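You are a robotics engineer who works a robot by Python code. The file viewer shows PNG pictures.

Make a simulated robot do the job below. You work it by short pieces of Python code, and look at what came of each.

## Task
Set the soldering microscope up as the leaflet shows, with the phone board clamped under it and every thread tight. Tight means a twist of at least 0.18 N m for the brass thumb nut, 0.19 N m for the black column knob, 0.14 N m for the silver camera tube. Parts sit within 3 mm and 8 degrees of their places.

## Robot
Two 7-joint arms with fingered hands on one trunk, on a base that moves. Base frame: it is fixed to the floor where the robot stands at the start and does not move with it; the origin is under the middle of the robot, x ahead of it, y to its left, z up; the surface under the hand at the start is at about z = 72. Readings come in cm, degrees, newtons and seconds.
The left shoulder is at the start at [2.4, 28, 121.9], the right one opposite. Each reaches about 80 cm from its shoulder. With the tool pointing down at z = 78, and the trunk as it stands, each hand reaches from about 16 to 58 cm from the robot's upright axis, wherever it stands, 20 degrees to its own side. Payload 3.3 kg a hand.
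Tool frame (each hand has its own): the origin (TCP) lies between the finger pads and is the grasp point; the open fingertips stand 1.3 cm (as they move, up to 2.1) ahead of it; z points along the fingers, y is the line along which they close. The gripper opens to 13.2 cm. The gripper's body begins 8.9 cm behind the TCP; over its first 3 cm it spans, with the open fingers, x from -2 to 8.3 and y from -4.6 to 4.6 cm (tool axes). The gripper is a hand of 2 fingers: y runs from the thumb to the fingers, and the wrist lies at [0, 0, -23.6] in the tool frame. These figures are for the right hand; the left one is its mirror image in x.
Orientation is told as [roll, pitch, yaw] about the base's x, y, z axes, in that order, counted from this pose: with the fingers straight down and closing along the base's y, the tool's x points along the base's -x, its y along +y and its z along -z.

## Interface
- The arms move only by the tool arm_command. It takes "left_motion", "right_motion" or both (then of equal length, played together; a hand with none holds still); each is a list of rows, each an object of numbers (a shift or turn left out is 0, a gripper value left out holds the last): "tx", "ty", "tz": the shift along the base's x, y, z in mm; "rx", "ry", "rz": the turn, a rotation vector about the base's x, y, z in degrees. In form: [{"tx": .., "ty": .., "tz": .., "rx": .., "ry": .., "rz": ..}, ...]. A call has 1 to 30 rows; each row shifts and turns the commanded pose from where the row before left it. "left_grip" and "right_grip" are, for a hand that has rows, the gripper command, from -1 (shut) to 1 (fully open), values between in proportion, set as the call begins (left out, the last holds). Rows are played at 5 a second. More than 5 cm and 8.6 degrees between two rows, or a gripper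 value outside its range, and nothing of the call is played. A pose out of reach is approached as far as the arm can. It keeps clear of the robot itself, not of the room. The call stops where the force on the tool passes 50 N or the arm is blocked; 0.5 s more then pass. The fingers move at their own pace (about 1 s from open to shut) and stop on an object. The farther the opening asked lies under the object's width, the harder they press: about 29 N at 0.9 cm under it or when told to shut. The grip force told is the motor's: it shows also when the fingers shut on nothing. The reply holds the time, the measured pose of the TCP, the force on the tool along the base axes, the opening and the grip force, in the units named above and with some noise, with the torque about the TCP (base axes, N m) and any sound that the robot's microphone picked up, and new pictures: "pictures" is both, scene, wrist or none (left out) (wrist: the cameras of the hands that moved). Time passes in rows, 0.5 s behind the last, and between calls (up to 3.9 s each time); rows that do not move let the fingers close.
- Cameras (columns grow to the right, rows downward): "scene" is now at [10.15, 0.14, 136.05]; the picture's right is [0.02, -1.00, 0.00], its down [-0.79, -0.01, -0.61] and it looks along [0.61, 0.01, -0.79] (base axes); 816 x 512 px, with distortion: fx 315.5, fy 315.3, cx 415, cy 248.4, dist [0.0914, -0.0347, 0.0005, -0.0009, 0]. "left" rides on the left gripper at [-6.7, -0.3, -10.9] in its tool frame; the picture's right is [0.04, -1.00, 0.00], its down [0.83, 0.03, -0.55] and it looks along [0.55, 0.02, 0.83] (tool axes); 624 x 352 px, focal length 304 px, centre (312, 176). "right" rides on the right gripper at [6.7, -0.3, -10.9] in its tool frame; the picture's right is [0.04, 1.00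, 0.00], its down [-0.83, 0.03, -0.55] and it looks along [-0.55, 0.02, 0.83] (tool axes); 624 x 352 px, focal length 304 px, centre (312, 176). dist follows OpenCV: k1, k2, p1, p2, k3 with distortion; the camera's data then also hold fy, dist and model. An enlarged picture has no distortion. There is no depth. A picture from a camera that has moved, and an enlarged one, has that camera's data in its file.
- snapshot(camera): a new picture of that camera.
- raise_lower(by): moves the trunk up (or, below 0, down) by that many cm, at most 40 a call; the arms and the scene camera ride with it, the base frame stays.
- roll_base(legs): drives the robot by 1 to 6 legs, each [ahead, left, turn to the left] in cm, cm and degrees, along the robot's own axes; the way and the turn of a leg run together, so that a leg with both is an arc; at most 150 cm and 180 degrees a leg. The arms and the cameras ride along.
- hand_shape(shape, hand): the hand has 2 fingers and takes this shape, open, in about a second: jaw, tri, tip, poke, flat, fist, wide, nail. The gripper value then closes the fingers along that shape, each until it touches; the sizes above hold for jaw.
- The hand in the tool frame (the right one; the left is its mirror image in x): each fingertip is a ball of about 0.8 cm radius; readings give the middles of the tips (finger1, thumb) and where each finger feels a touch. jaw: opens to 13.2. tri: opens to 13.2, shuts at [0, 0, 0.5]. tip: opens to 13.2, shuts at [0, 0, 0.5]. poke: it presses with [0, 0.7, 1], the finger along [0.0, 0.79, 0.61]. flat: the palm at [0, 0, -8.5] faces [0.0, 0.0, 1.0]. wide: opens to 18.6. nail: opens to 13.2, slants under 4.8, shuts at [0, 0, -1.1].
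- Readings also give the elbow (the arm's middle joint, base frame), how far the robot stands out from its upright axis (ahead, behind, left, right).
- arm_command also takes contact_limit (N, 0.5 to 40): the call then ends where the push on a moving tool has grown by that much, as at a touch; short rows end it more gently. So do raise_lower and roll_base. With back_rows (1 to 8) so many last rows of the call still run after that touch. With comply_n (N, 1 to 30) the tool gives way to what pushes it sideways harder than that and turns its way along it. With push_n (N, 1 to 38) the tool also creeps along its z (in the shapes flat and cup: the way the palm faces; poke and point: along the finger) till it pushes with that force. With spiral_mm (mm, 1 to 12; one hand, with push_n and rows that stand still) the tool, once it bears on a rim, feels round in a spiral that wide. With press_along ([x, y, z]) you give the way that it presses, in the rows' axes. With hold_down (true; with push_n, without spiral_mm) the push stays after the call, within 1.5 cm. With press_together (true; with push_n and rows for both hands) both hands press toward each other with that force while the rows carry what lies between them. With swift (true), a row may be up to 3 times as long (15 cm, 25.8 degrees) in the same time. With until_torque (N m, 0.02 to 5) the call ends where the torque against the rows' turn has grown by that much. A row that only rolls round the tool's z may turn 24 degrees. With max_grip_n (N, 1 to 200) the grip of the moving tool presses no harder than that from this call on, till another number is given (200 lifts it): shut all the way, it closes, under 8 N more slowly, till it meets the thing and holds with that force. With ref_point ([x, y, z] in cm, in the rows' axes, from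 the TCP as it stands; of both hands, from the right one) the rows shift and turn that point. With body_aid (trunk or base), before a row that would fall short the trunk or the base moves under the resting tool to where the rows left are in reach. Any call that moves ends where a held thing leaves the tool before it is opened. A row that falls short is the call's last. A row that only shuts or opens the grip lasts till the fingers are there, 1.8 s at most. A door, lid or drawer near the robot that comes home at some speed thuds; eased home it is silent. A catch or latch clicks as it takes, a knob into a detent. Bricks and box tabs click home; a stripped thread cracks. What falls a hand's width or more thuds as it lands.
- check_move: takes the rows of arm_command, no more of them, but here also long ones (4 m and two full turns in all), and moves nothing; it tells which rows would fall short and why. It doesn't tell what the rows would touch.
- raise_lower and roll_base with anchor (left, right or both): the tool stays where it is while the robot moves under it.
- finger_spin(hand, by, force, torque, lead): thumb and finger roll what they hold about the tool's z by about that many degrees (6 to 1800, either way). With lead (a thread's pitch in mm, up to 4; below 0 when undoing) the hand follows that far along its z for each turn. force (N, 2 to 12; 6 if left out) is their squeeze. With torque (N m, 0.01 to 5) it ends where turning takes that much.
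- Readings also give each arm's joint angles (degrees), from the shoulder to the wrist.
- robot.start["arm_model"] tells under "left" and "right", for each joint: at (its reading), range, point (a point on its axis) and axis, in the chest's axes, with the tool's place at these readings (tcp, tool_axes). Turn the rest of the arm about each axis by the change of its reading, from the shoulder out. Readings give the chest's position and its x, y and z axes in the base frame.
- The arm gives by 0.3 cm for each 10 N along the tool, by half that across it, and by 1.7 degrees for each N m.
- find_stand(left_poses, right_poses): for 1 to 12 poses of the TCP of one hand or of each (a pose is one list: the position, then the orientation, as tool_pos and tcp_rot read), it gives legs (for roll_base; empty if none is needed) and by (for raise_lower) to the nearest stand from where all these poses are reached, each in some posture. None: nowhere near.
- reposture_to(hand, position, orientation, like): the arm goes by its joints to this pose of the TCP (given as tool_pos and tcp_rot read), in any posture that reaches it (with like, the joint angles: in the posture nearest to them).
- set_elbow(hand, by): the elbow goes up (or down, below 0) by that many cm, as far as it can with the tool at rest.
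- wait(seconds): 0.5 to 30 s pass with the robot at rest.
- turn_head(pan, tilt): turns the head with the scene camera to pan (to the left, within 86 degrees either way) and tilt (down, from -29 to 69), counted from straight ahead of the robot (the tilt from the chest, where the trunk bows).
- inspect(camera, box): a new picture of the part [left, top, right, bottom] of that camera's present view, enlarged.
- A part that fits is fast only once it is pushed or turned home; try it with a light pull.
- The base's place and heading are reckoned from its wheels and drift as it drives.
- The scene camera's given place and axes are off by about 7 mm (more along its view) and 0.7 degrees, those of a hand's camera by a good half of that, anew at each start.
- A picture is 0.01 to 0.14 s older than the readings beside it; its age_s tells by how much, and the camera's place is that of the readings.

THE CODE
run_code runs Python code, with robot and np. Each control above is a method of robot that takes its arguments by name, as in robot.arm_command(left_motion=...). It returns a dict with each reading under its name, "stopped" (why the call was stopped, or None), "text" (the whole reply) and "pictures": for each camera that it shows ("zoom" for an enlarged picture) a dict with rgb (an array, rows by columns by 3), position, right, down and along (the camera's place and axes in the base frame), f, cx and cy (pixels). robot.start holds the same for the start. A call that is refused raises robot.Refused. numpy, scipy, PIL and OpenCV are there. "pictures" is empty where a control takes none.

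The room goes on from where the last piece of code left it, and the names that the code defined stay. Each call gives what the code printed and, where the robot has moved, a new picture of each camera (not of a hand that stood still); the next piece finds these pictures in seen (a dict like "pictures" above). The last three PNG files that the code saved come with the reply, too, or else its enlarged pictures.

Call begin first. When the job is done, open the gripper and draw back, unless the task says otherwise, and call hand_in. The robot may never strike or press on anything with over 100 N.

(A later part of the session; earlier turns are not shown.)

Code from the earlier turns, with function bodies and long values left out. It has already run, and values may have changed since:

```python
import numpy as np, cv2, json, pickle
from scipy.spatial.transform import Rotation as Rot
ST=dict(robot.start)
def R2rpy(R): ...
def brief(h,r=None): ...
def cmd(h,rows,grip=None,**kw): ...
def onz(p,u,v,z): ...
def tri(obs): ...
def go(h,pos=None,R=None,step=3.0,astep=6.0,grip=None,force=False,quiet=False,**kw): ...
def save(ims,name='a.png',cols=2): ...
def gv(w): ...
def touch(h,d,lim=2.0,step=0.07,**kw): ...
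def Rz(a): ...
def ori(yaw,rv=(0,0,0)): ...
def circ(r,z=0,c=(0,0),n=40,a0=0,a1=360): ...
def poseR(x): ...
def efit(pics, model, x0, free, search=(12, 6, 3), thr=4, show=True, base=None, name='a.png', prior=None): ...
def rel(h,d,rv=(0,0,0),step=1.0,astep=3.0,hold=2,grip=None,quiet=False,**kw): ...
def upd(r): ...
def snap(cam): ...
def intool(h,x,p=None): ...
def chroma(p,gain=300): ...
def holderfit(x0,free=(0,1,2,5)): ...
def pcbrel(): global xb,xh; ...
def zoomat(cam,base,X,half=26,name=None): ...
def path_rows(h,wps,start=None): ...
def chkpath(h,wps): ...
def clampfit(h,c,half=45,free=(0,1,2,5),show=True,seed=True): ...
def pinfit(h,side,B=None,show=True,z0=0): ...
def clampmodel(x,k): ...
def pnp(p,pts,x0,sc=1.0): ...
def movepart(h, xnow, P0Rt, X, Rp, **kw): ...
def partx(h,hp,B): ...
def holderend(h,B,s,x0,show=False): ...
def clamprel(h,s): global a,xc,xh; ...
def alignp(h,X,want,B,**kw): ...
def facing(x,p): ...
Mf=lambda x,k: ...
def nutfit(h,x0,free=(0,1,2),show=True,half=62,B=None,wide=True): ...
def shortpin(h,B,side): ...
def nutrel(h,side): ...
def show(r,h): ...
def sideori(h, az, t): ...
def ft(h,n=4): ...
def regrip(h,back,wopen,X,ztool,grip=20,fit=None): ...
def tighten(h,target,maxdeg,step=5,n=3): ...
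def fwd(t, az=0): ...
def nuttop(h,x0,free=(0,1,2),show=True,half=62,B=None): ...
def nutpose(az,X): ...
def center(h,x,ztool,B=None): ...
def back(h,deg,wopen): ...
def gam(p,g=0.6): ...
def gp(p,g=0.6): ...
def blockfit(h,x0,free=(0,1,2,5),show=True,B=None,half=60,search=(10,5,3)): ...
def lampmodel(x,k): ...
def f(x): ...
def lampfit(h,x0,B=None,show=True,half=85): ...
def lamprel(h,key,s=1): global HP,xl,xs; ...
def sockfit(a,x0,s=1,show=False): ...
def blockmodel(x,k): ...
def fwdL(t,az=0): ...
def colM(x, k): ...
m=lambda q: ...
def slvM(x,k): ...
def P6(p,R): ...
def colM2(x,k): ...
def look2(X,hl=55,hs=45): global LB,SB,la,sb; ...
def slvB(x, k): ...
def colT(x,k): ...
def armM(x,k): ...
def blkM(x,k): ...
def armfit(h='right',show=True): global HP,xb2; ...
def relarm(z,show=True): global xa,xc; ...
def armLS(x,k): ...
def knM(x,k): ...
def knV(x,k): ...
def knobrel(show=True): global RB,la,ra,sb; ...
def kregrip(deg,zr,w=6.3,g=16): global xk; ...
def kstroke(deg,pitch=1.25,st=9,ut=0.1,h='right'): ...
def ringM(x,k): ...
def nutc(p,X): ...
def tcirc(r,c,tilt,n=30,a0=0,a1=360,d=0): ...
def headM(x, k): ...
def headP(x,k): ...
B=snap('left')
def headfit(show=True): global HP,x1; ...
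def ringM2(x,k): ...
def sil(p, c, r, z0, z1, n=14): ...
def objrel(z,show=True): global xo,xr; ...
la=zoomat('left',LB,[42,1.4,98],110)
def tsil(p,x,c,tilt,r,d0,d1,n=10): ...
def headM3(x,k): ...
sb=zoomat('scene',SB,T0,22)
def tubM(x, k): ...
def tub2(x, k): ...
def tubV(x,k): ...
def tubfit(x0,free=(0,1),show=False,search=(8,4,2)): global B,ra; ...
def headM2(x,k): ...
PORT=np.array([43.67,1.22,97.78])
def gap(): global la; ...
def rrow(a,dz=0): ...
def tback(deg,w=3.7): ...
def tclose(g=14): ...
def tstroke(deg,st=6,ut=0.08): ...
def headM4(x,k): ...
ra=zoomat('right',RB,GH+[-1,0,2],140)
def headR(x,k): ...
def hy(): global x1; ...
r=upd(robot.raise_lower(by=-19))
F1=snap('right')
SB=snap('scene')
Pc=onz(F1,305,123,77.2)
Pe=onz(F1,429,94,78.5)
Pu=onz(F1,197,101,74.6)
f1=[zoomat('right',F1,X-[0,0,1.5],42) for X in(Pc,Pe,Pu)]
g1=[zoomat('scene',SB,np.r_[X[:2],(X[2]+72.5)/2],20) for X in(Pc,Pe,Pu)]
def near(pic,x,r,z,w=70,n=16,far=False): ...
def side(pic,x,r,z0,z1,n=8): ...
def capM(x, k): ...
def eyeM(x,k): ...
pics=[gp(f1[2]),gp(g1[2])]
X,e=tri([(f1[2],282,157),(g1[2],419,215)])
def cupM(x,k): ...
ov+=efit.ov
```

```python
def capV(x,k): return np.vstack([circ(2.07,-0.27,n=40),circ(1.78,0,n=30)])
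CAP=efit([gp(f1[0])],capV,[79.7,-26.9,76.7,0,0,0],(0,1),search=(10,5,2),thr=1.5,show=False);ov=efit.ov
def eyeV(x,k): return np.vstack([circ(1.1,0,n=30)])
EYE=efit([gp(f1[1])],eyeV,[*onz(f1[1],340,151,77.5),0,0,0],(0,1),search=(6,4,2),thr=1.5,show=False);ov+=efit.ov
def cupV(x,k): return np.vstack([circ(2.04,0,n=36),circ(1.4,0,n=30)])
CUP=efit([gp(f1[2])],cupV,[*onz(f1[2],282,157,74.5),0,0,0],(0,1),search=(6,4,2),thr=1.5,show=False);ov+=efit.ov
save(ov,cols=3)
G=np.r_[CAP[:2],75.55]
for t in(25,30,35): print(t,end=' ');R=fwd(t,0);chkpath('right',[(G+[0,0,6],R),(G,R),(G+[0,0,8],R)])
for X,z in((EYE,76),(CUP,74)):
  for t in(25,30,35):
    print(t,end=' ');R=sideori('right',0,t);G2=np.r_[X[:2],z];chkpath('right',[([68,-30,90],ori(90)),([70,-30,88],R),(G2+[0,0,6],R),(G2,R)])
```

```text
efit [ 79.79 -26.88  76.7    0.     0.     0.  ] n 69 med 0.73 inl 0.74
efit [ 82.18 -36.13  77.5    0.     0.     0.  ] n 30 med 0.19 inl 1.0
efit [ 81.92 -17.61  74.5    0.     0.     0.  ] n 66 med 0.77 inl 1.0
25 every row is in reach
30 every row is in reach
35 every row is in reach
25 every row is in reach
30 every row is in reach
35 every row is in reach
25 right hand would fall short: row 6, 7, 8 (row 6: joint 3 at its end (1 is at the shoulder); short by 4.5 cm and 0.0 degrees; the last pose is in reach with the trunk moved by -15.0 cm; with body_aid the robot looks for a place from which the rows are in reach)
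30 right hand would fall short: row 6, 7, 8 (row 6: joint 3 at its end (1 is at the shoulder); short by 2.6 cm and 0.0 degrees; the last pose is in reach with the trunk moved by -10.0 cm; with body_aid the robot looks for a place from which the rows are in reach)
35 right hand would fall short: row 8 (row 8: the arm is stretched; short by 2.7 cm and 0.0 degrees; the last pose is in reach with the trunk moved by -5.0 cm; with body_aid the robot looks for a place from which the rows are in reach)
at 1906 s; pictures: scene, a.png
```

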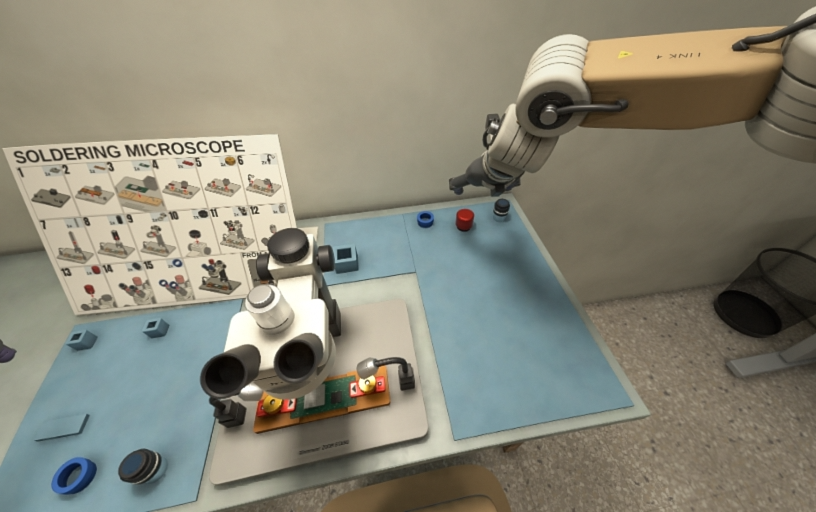

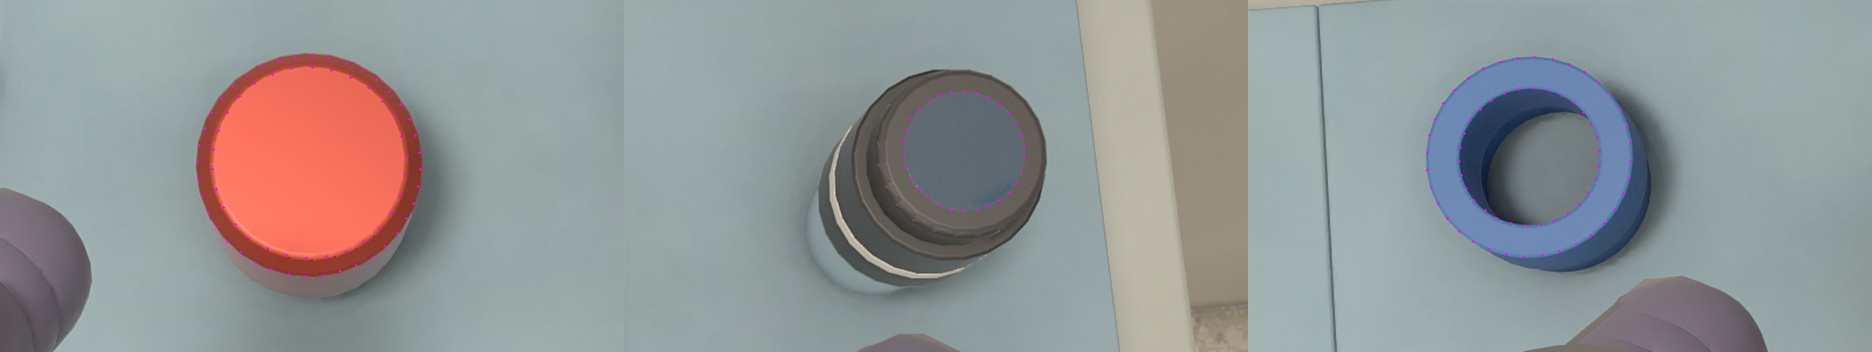

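```python
R=fwd(25,0)
go('right',G+[0,0,5]-0.45*R[:,2],R,step=1.2,astep=3,grip=gv(5.4),contact_limit=3)
def vfit(h,model,x0,free=(0,1),half=70,show=False,search=(8,4,2),thr=1.5,**kw):
    global B,ra
    B=snap(h);ra=gp(zoomat(h,B,x0[:3],half));x=efit([ra],model,np.array(x0),free,search=search,thr=thr,show=show,**kw);print(' in tool',intool(h,x,B)[0]);return x
CAP=vfit('right',capV,CAP,search=(14,8,4,2));G[:2]=CAP[:2]
alignp('right',G,[0,-0.03,0.45],B,step=0.5,contact_limit=2.5)
for i in range(2):
    CAP=vfit('right',capV,CAP);G[:2]=CAP[:2];P0,Rt=B['tool'];d=G-(P0+Rt@np.array([0,-0.03,0.45]));print(d)
    if np.linalg.norm(d)>0.1: rel('right',d*0.8,step=0.2,contact_limit=2.5)
    else: break
r=cmd('right',[{'tx':0}]*10,-1,max_grip_n=3);brief('right');print(ST['right_fingertips'])
r=cmd('right',[{'tx':0}]*4,-1,max_grip_n=15);brief('right')
CAP=vfit('right',capV,CAP,show=True);HP=intool('right',CAP,B)
rel('right',[0,0,3],step=0.4,contact_limit=4);print(ft('right',3))
```

```text
right pos [79.82, -26.85, 80.99] rot [-0.2, 25.8, 179.9] F [-0.5, 0.0, 0.6] T [0.02, -0.02, 0.03] w 5.34 g 0.1 stop: None
efit [ 79.78 -27.04  76.7    0.     0.     0.  ] n 70 med 0.78 inl 0.86
 in tool [-1.6   0.3   3.95]
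right pos [79.75, -26.95, 76.28] rot [-0.2, 25.8, 179.9] F [0.5, -0.5, -0.2] T [0.0, -0.02, 0.0] w 5.34 g 0.1 stop: None
efit [ 79.71 -26.98  76.7    0.     0.     0.  ] n 41 med 1.14 inl 0.61
 in tool [ 0.3  -0.12 -0.6 ]
[-0.19  0.09 -0.07]
right pos [79.71, -27.03, 76.23] rot [-0.2, 25.8, 179.9] F [0.5, -0.6, 0.6] T [0.02, 0.0, 0.01] w 5.34 g 0.0 stop: None
efit [ 79.63 -26.97  76.7    0.     0.     0.  ] n 35 med 0.85 inl 0.77
 in tool [ 0.36  0.06 -0.46]
[-0.07 -0.09 -0.17]
right pos [79.65, -27.1, 76.0] rot [-0.2, 25.8, 179.9] F [0.4, 0.4, -0.9] T [0.0, -0.02, 0.0] w 5.34 g 0.1 stop: None
right pos [79.66, -27.12, 76.0] rot [-0.2, 25.8, 179.9] F [-0.4, 1.2, 0.1] T [-0.01, 0.01, -0.02] w 3.78 g 3.2 stop: None
[[-0.05, 2.85, 0.5], [0.0, -2.71, 0.52]]
right pos [79.66, -27.12, 75.98] rot [-0.2, 25.8, 179.9] F [-0.5, 0.0, 0.7] T [0.02, -0.01, -0.01] w 3.64 g 14.7 stop: None
efit [ 79.64 -26.95  76.7    0.     0.     0.  ] n 37 med 0.97 inl 0.62
 in tool [ 0.58 -0.06 -0.61]
right pos [79.65, -27.12, 78.99] rot [-0.2, 25.8, 179.9] F [0.4, 1.2, -1.1] T [-0.01, -0.03, -0.02] w 3.64 g 14.7 stop: None
(array([-0.43,  0.07, -0.9 ]), array([-0.01,  0.01, -0.03]))
at 1922 s; pictures: scene, right, a.png
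```

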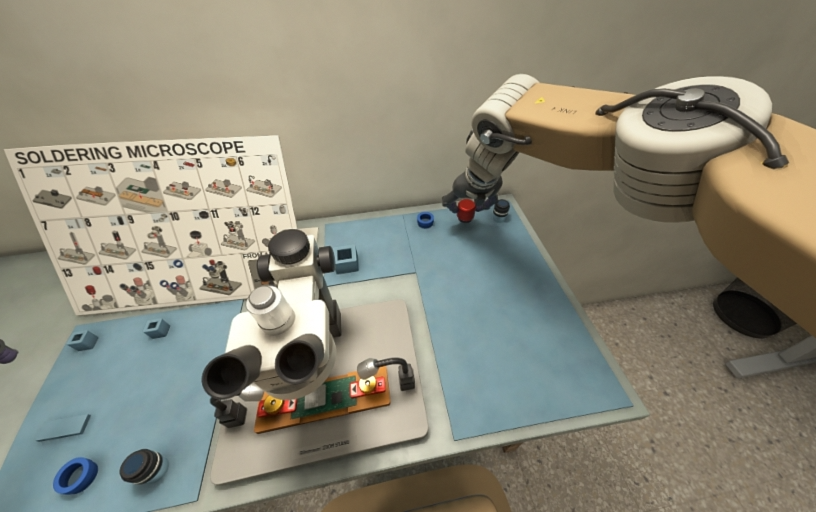

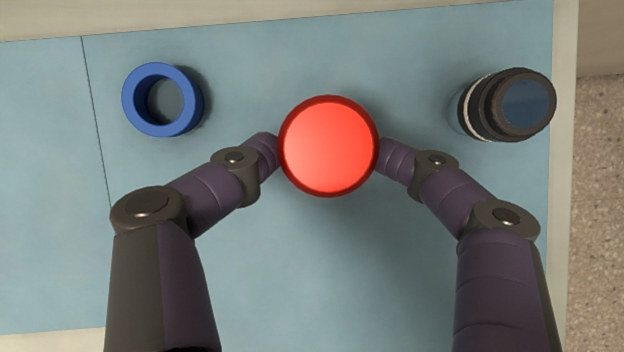

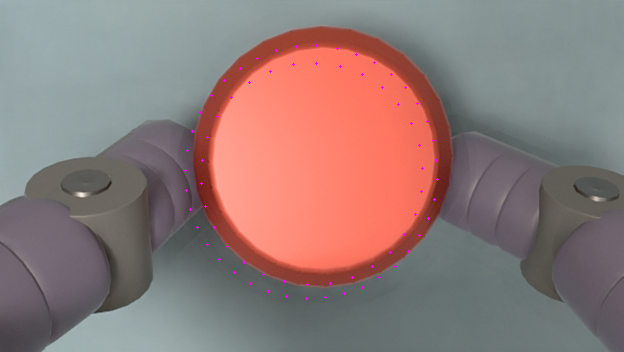

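```python
c=onz(ra,323,157,76.5);xk=vfit('right',capV,[c[0],c[1],76.7+B['tool'][0][2]*0+3.0,0,0,0],search=(6,4,2),show=True);HP=intool('right',xk,B)
go('right',[62,-30,90],None,step=1.5)
r=upd(robot.raise_lower(by=21));brief('left');brief('right')
go('right',[54,-30,110],fwd(25.8,20),step=1.5,astep=4)
x,y,h=ST['robot x, y, heading'];d=Rz(-h)@np.array([4-x,4-y,0])
r=upd(robot.roll_base(legs=[[float(d[0]),float(d[1]),0]]));print(r['stopped'],ST['robot x, y, heading'],ST['stands out']);brief('left');brief('right')
upd(robot.turn_head(pan=-10,tilt=52))
for az in(7,25,45):
    R=fwd(25.8,az);print(az,end=' ');chkpath('right',[(PORT+[0,-5,11],R),(PORT+[0,0,9],R),(PORT+[0,0,6],R),(PORT+[-3,-3,13],R)])
```

```text
efit [ 79.97 -27.11  79.7    0.     0.     0.  ] n 58 med 0.87 inl 0.52
 in tool [ 0.79  0.12 -0.47]
right pos [61.99, -30.11, 89.97] rot [-0.1, 25.3, 179.9] F [-0.3, -0.1, -1.7] T [0.02, 0.01, -0.01] w 3.64 g 15.0 stop: None
left pos [37.98, 33.1, 111.83] rot [-0.2, 0.1, 96.9] F [-0.6, -0.5, -0.5] T [0.01, 0.0, -0.03] w 12.05 g 0.0 stop: None
right pos [62.25, -30.09, 111.02] rot [-0.1, 25.5, 180.0] F [0.1, -0.3, -0.9] T [-0.02, 0.03, 0.02] w 3.64 g 15.7 stop: None
right pos [53.97, -30.02, 109.93] rot [-0.1, 25.9, -160.0] F [-0.6, 0.0, -1.0] T [0.01, 0.01, 0.03] w 3.64 g 15.7 stop: None
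None [4.27, 3.43, 7.0] [40.8, 30.0, 61.2, 51.1]
left pos [28.86, 49.34, 112.02] rot [-0.2, 0.1, 97.0] F [-0.4, 0.2, 0.4] T [-0.01, -0.03, 0.01] w 12.05 g 0.1 stop: None
right pos [44.84, -13.67, 109.84] rot [0.0, 25.7, -159.7] F [0.6, -0.1, -1.3] T [0.02, 0.02, 0.0] w 3.64 g 15.3 stop: None
7 every row is in reach
25 every row is in reach
45 every row is in reach
at 1934 s; pictures: scene, right, left, a.png
```

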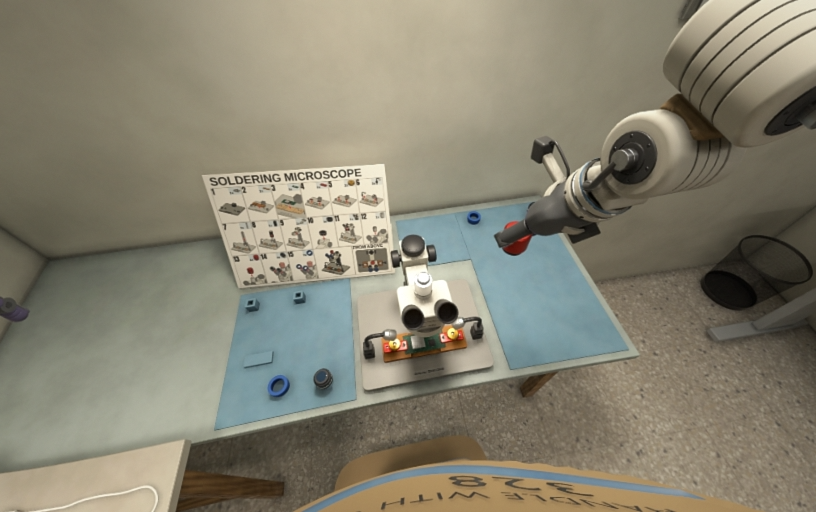

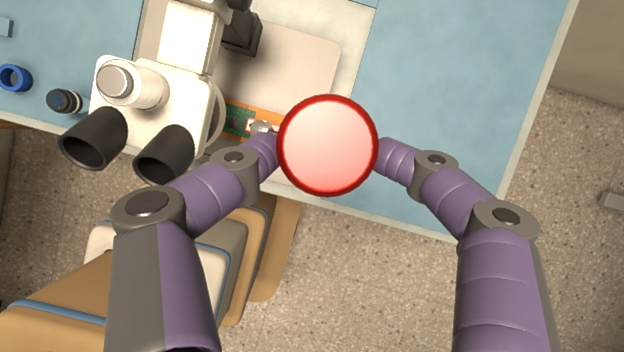

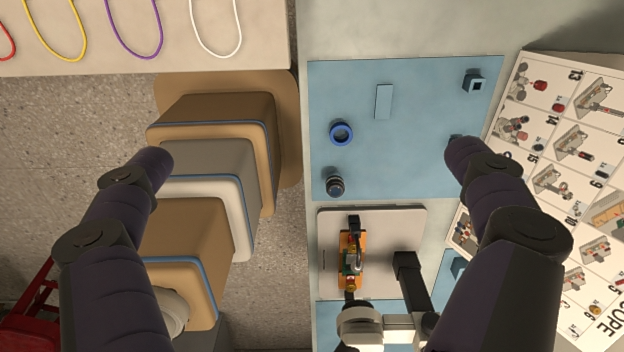

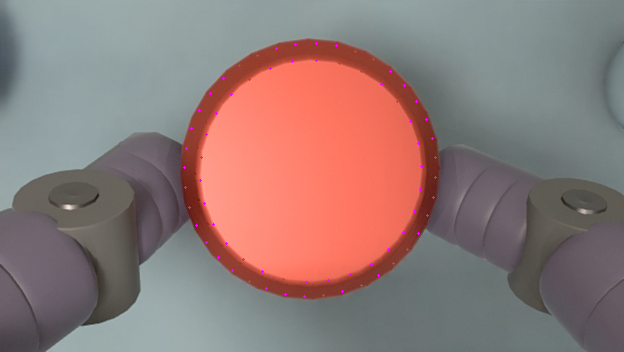

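```python
go('left',[38,32,108],sideori('left',-83,20),step=2,astep=4)
go('left',[41.3,19.5,101],sideori('left',-83,45),step=1.5,astep=4,contact_limit=3)
RB=snap('right');ra=gp(zoomat('right',RB,PORT+[0,0,3.5],40));look2(PORT+[0,0,3],40,26)
pics=[gp(la),gp(sb),ra]
def spigM(x,k): # origin shoulder centre
    p=pics[k]
    if k==0: return np.vstack([side(p,x,1.57,-2.8,-0.2),near(p,x,1.57,-0.03),side(p,x,1.1,0.15,0.6,4)])
    return np.vstack([circ(1.57,-0.05,n=30),near(p,x,1.05,0.75,80,far=True)])
xs=efit(pics,spigM,[*(PORT+[-0.05,0,3.1]),0,-1,0],(0,1,2),search=(24,12,6,3),thr=1.5)
Rc=fwd(25.8,45);P=xs[:3]+[0,0,0.8+1.1+4.2]-Rc@HP[0];print(P)
go('right',P+[0,0,2.5],Rc,step=1.5,astep=3)
go('right',P,Rc,step=0.6,contact_limit=2)
look2(xs[:3]+[0,0,2.5],45,30);save([gp(la),gp(sb)],'b.png')
```

```text
left pos [38.04, 31.88, 108.01] rot [0.2, 19.9, 96.9] F [-0.5, 0.3, 0.4] T [-0.01, -0.01, 0.01] w 12.05 g 0.1 stop: None
left pos [41.17, 19.66, 101.01] rot [0.4, 45.1, 97.4] F [-1.4, -0.1, 0.2] T [0.01, -0.01, 0.0] w 12.05 g 0.2 stop: None
efit [ 43.53   1.05 100.95   0.    -1.     0.  ] n 105 med 1.11 inl 0.6
[ 43.09   0.78 106.29]
right pos [43.02, 0.93, 108.9] rot [-0.1, 25.6, -134.8] F [0.9, -0.5, 0.1] T [-0.03, 0.03, -0.01] w 3.64 g 15.0 stop: None
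right pos [43.13, 0.85, 106.23] rot [-0.2, 25.7, -134.9] F [0.3, -0.2, -0.4] T [-0.02, 0.01, 0.01] w 3.64 g 14.7 stop: None
at 1947 s; pictures: scene, right, left, a.png, b.png
```

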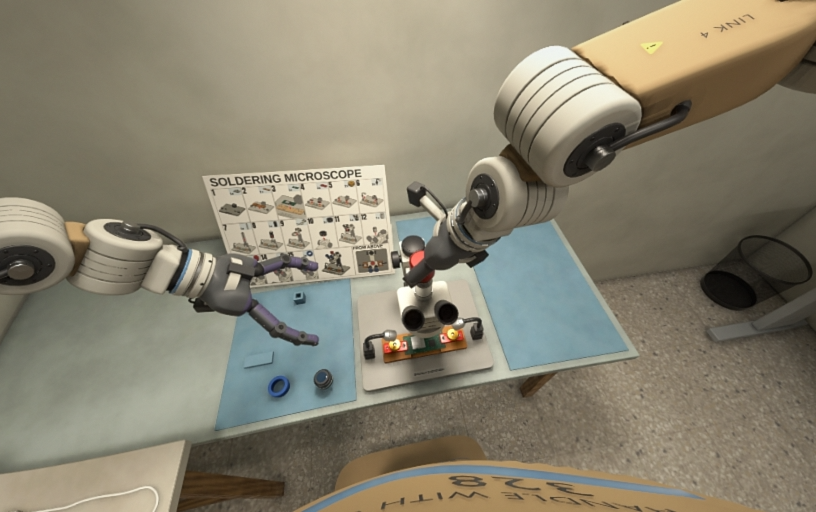

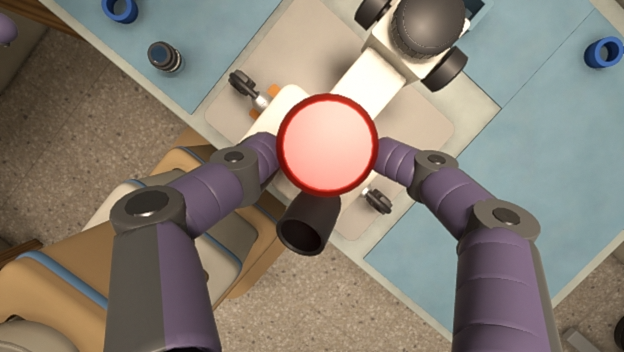

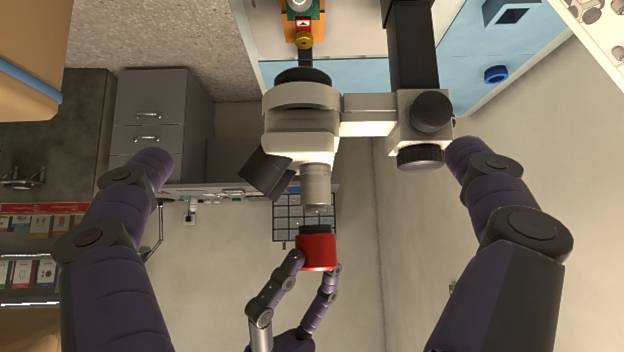

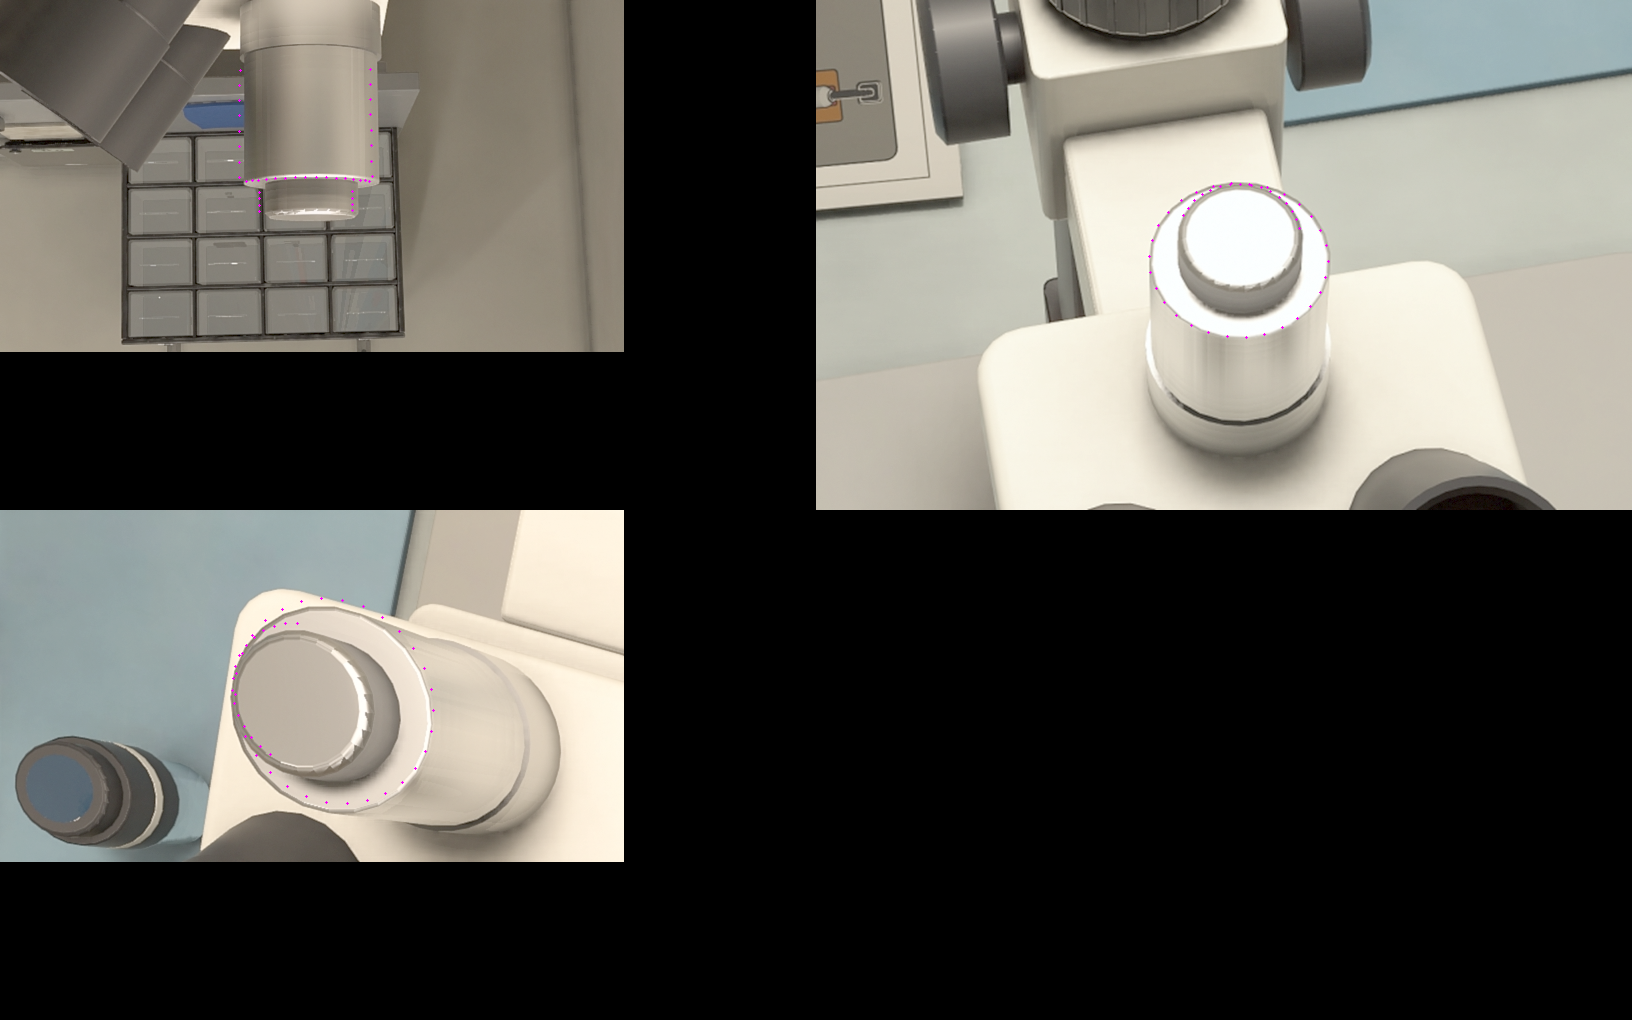

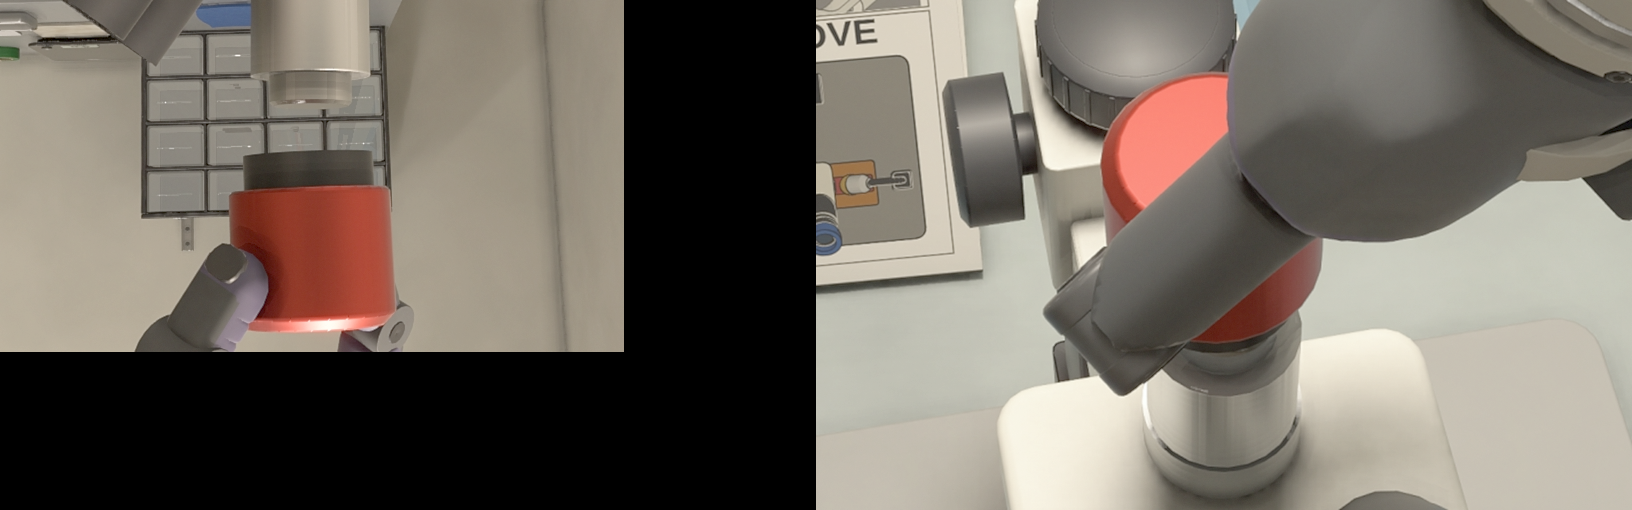

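```python
rel('right',Rz(7)@[0.03,-0.13,-0.95],rv=Rz(7)@[0,-1.3,0],step=0.2,astep=0.4,contact_limit=2)
look2(xs[:3]+[0,0,1.5],40,26);save([gp(la),gp(sb)],'b.png')
```

```text
right pos [43.09, 0.58, 105.34] rot [1.0, 27.0, -134.6] F [-0.3, -0.1, -0.7] T [-0.02, 0.0, -0.02] w 3.64 g 15.1 stop: None
at 1948 s; pictures: scene, right, b.png
```

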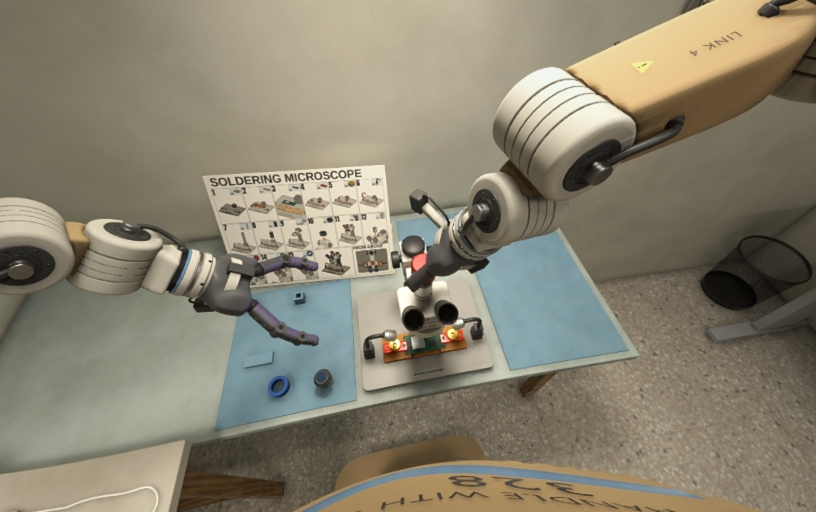

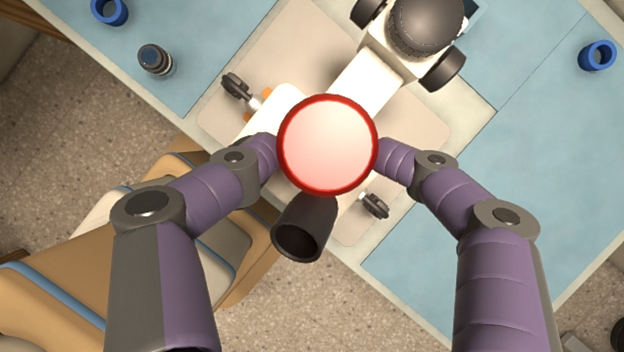

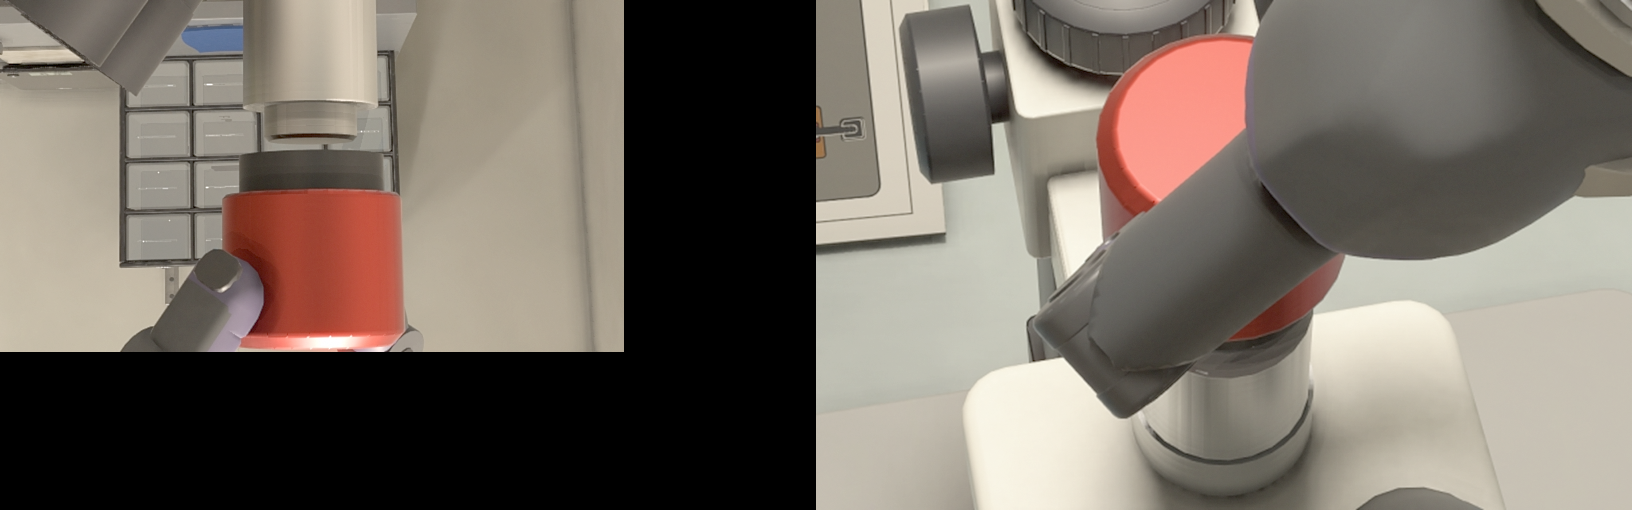

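```python
r=touch('right',[0,0,-1.8],lim=2.5,step=0.06);print(r['stopped']);print(ft('right',3))
look2(xs[:3]+[0,0,1.0],40,26);save([gp(la),gp(sb)],'b.png')
```

```text
right pos [43.14, 0.75, 104.23] rot [1.0, 27.0, -134.6] F [0.3, -0.6, -0.3] T [0.01, 0.0, -0.03] w 3.64 g 14.8 stop: stopped in row 22 (right hand): the force on the tool changed by as much as was asked; the commanded pose now lies on the row's line, as far along as the tool got
stopped in row 22 (right hand): the force on the tool changed by as much as was asked; the commanded pose now lies on the row's line, as far along as the tool got
(array([-0.17, -0.13, -0.43]), array([-0.01,  0.01, -0.02]))
at 1954 s; pictures: scene, right, b.png
```

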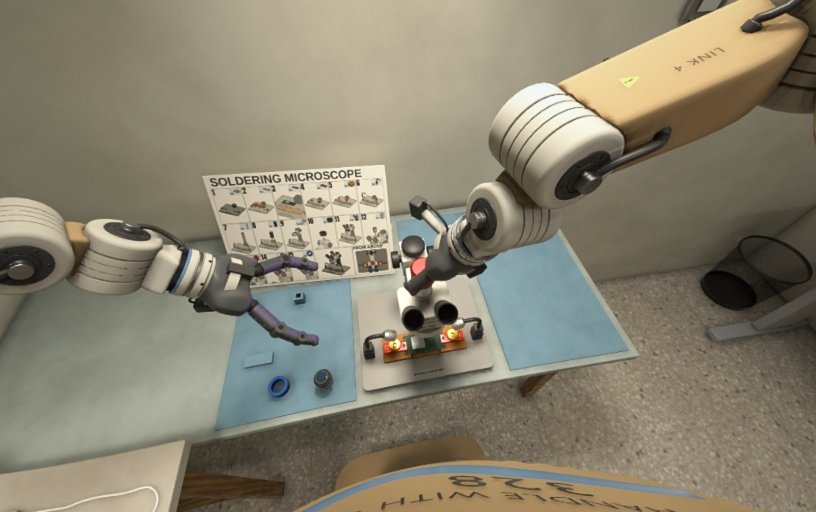

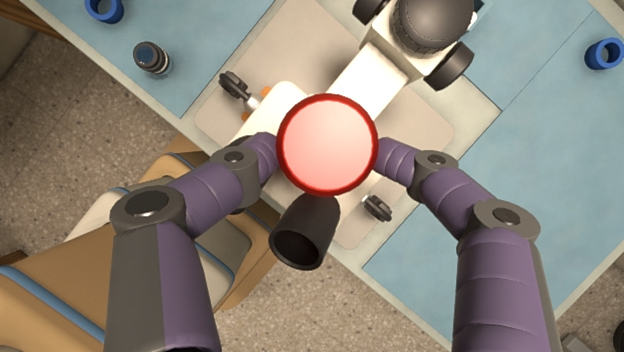

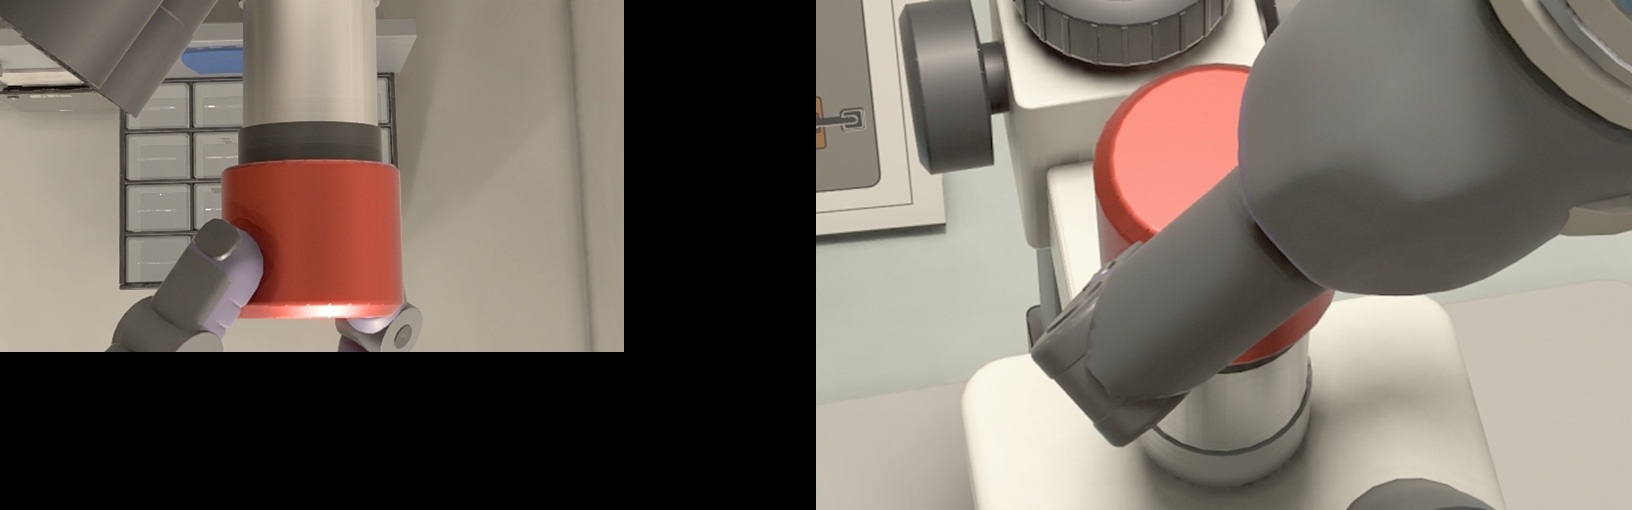

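```python
r=cmd('right',[{'tx':0}]*5,push_n=4,press_along=[0,0,-1]);brief('right')
r=cmd('right',[{'tx':0}]*6,gv(5.8));brief('right')
rel('right',[-1,-1,6],step=0.7,contact_limit=3)
go('right',[46,-16,111],fwd(20,10),step=1.5,astep=4)
look2(xs[:3]+[-3,0,0],60,36);save([gp(la),gp(sb)],'b.png')
```

```text
right pos [43.21, 0.64, 104.21] rot [0.8, 27.1, -134.6] F [-1.5, -0.5, 2.8] T [0.06, 0.02, 0.02] w 3.66 g 15.1 stop: None
right pos [43.16, 0.82, 104.0] rot [0.9, 27.0, -134.7] F [-0.5, 0.2, 0.8] T [-0.01, -0.01, 0.01] w 5.83 g 0.1 stop: None
right pos [42.2, -0.27, 110.02] rot [0.9, 27.0, -134.7] F [0.3, -0.4, 0.5] T [-0.02, 0.01, 0.01] w 5.83 g 0.1 stop: None
right pos [46.08, -15.93, 110.93] rot [0.2, 19.9, -169.9] F [-0.5, -0.3, -0.4] T [-0.01, -0.03, 0.0] w 5.83 g 0.1 stop: None
at 1964 s; pictures: scene, right, b.png
```

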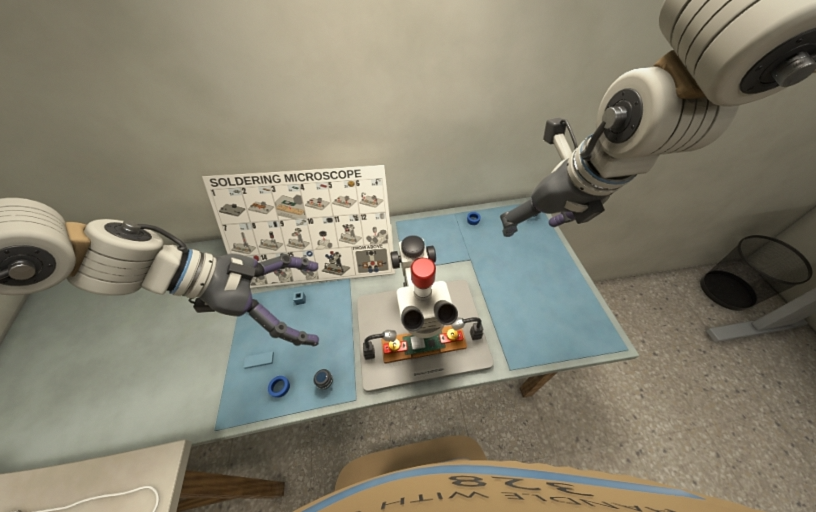

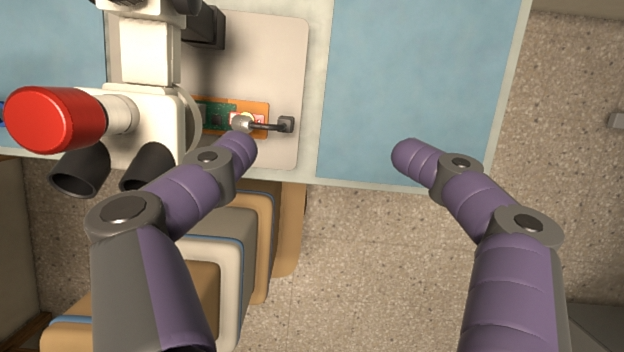

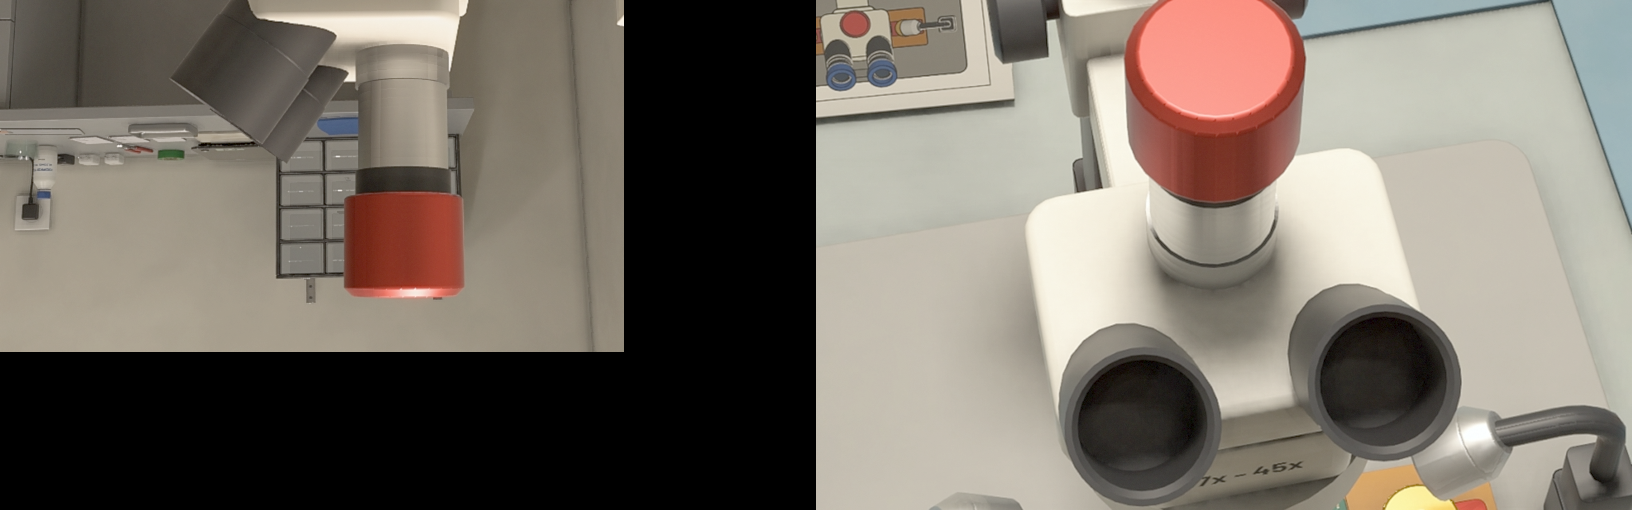

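```python
YH=7.3;TL=36.2
def Rtube(yaw=None,tl=None): return Rz(YH if yaw is None else yaw)@Rot.from_rotvec([0,-(TL if tl is None else tl),0],degrees=True).as_matrix()
PORT=np.array([43.6,1.05,97.8]);MO={'L':PORT+Rz(YH)@[-6.15,2.9,1.3],'R':PORT+Rz(YH)@[-6.15,-2.9,1.3]};W=Rtube()[:,2]
EL=np.array([34.3,21.3,75.9])
for ph in(0,20,35):
    Rp=sideori('left',YH-90,ph);Ri=Rtube()@Rz(-YH)@Rp;print(ph,R2rpy(Ri),end=' ')
    chkpath('left',[([38,26,98],Rp),(EL+[0,0,8],Rp),(EL,Rp),(EL+[0,0,14],Rp),([34,16,104],Rp),(MO['L']+6*W+[0,5,0],Ri),(MO['L']+6*W,Ri),(MO['L']+1.3*W,Ri)])
    print(robot.find_stand(left_poses=[P6(EL,Rp),P6(MO['L']+6*W,Ri),P6(MO['L']+1.3*W,Ri)])['text'].replace('\n',' '))
    Rp=sideori('right',YH+90,ph);Ri=Rtube()@Rz(-YH)@Rp
    print('  right',robot.find_stand(right_poses=[P6(MO['R']+6*W,Ri),P6(MO['R']+1.3*W,Ri)])['text'].replace('\n',' '))
```

```text
0 [-36.2   0.   97.3] left hand would fall short: row 12, 13, 14, 15, 16 (row 12: the arm would meet the robot's body; short by 2.7 cm and 12.0 degrees; another posture of the arm reaches the last pose; with body_aid the robot looks for a place from which the rows are in reach)
legs: [[-7.5, -7.5, 0.0]] by: -20.0
  right legs: [] by: 10.0
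20 [-37.91  16.02  85.17] left hand would fall short: row 12, 13, 14, 15, 16 (row 12: the arm would meet the robot's body; short by 0.9 cm and 4.0 degrees; another posture of the arm reaches the last pose; with body_aid the robot looks for a place from which the rows are in reach)
legs: [] by: 0.0
  right legs: [] by: 10.0
35 [-41.78  27.57  74.83] every row is in reach
legs: [[0.0, 7.5, 0.0]] by: -10.0
  right legs: [] by: 10.0
at 1964 s; pictures: scene
```

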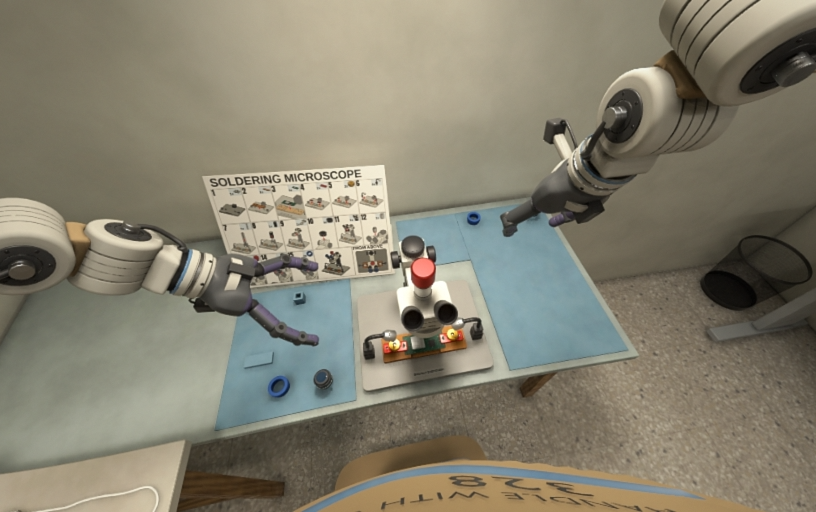

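```python
r=upd(robot.roll_base(legs=[[-6,-2,0]]));print(r['stopped'],ST['robot x, y, heading'])
r=upd(robot.raise_lower(by=-4));brief('left');brief('right')
upd(robot.turn_head(pan=5,tilt=50))
go('left',[34.5,24,92],ori(97.3),step=1.5,astep=4,grip=gv(5.6))
go('left',[34.8,18,87],ori(97.3),step=1.5,astep=4,contact_limit=3)
E1=snap('left');e1=gp(zoomat('left',E1,EL,45));SB=snap('scene');e2=gp(zoomat('scene',SB,EL,20));save([e1,e2])
```

```text
None [-1.55, 1.26, 6.7]
left pos [35.57, 17.16, 97.1] rot [0.1, 45.0, 97.2] F [0.1, -0.3, -0.6] T [0.0, -0.02, -0.02] w 12.05 g 0.1 stop: None
right pos [40.34, -18.73, 106.91] rot [0.1, 19.9, -170.0] F [0.3, 0.3, -0.3] T [0.01, 0.0, -0.01] w 5.85 g 0.1 stop: None
left pos [34.35, 23.73, 91.84] rot [0.2, 0.2, 97.4] F [0.0, 0.5, -0.3] T [0.0, 0.01, 0.0] w 5.56 g 0.1 stop: None
left pos [34.86, 18.08, 87.12] rot [-0.1, -0.4, 97.3] F [0.6, 0.5, 0.4] T [-0.03, -0.02, -0.01] w 5.56 g 0.1 stop: None
at 1974 s; pictures: scene, right, left, a.png
```

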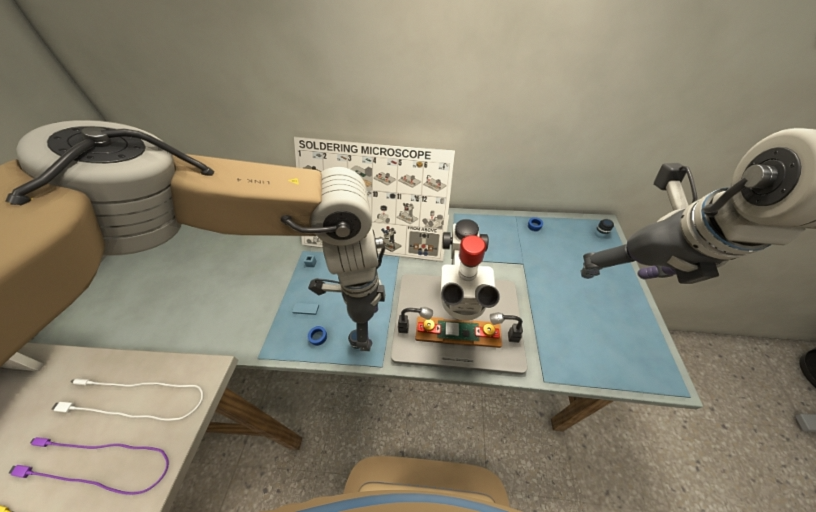

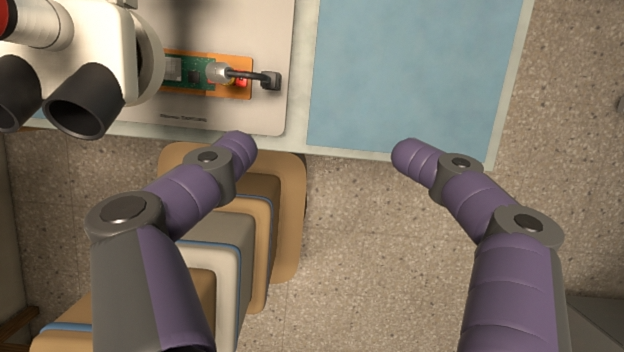

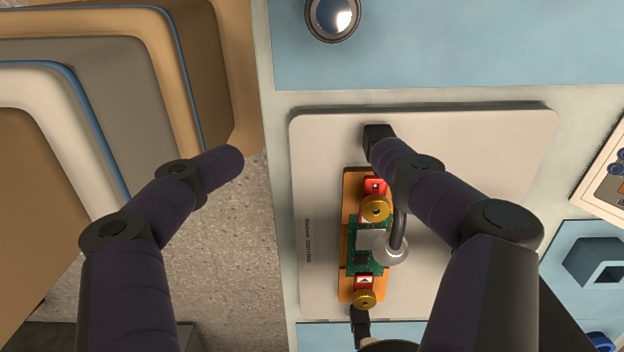

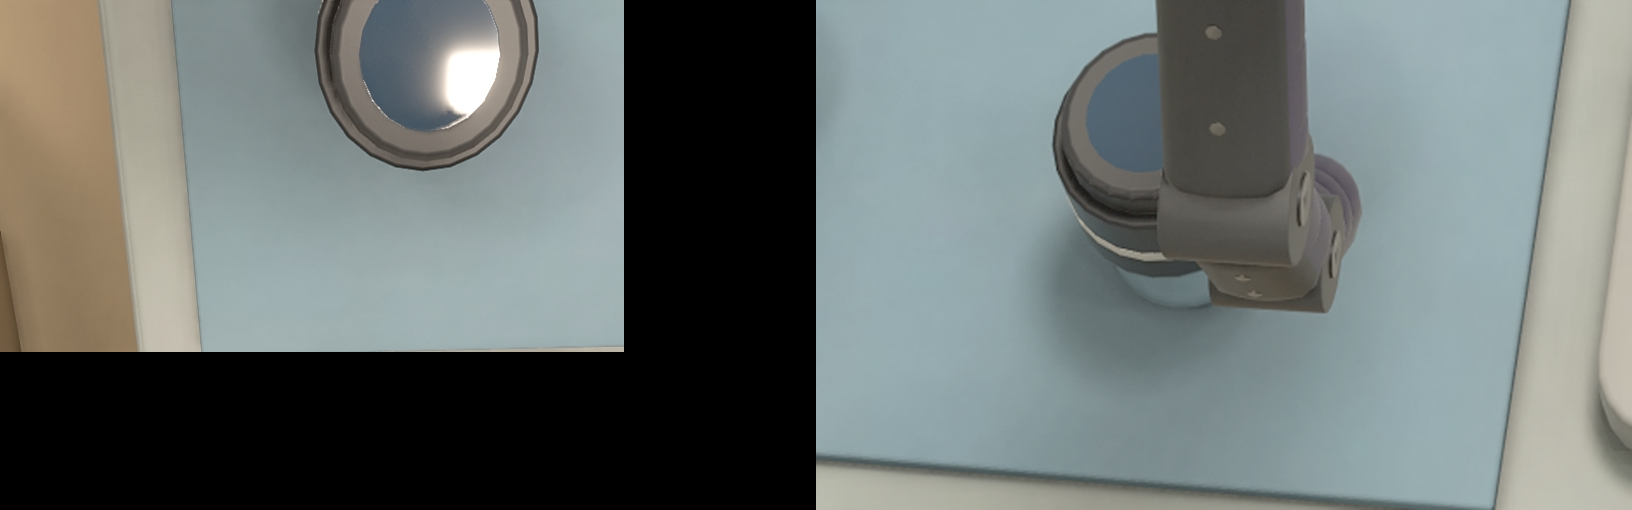

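```python
c=onz(e1,430,55,77.5);print(c)
EL=np.r_[c[:2],75.9];Rp=sideori('left',YH-90,35)
go('left',[35,24,90],ori(97.3),step=1.5,quiet=True)
go('left',EL-7*Rp[:,2]+[0,0,1],Rp,step=1.5,astep=4,contact_limit=3)
E3=snap('left');e3=gp(zoomat('left',E3,EL-[0,0,0.8],62));save([e3])
```

```text
[36.05 22.97 77.5 ]
left pos [35.6, 27.01, 82.62] rot [-0.1, 35.2, 97.5] F [0.3, -0.4, 0.3] T [-0.02, 0.0, 0.0] w 5.56 g 0.0 stop: None
at 1979 s; pictures: scene, left, a.png
```

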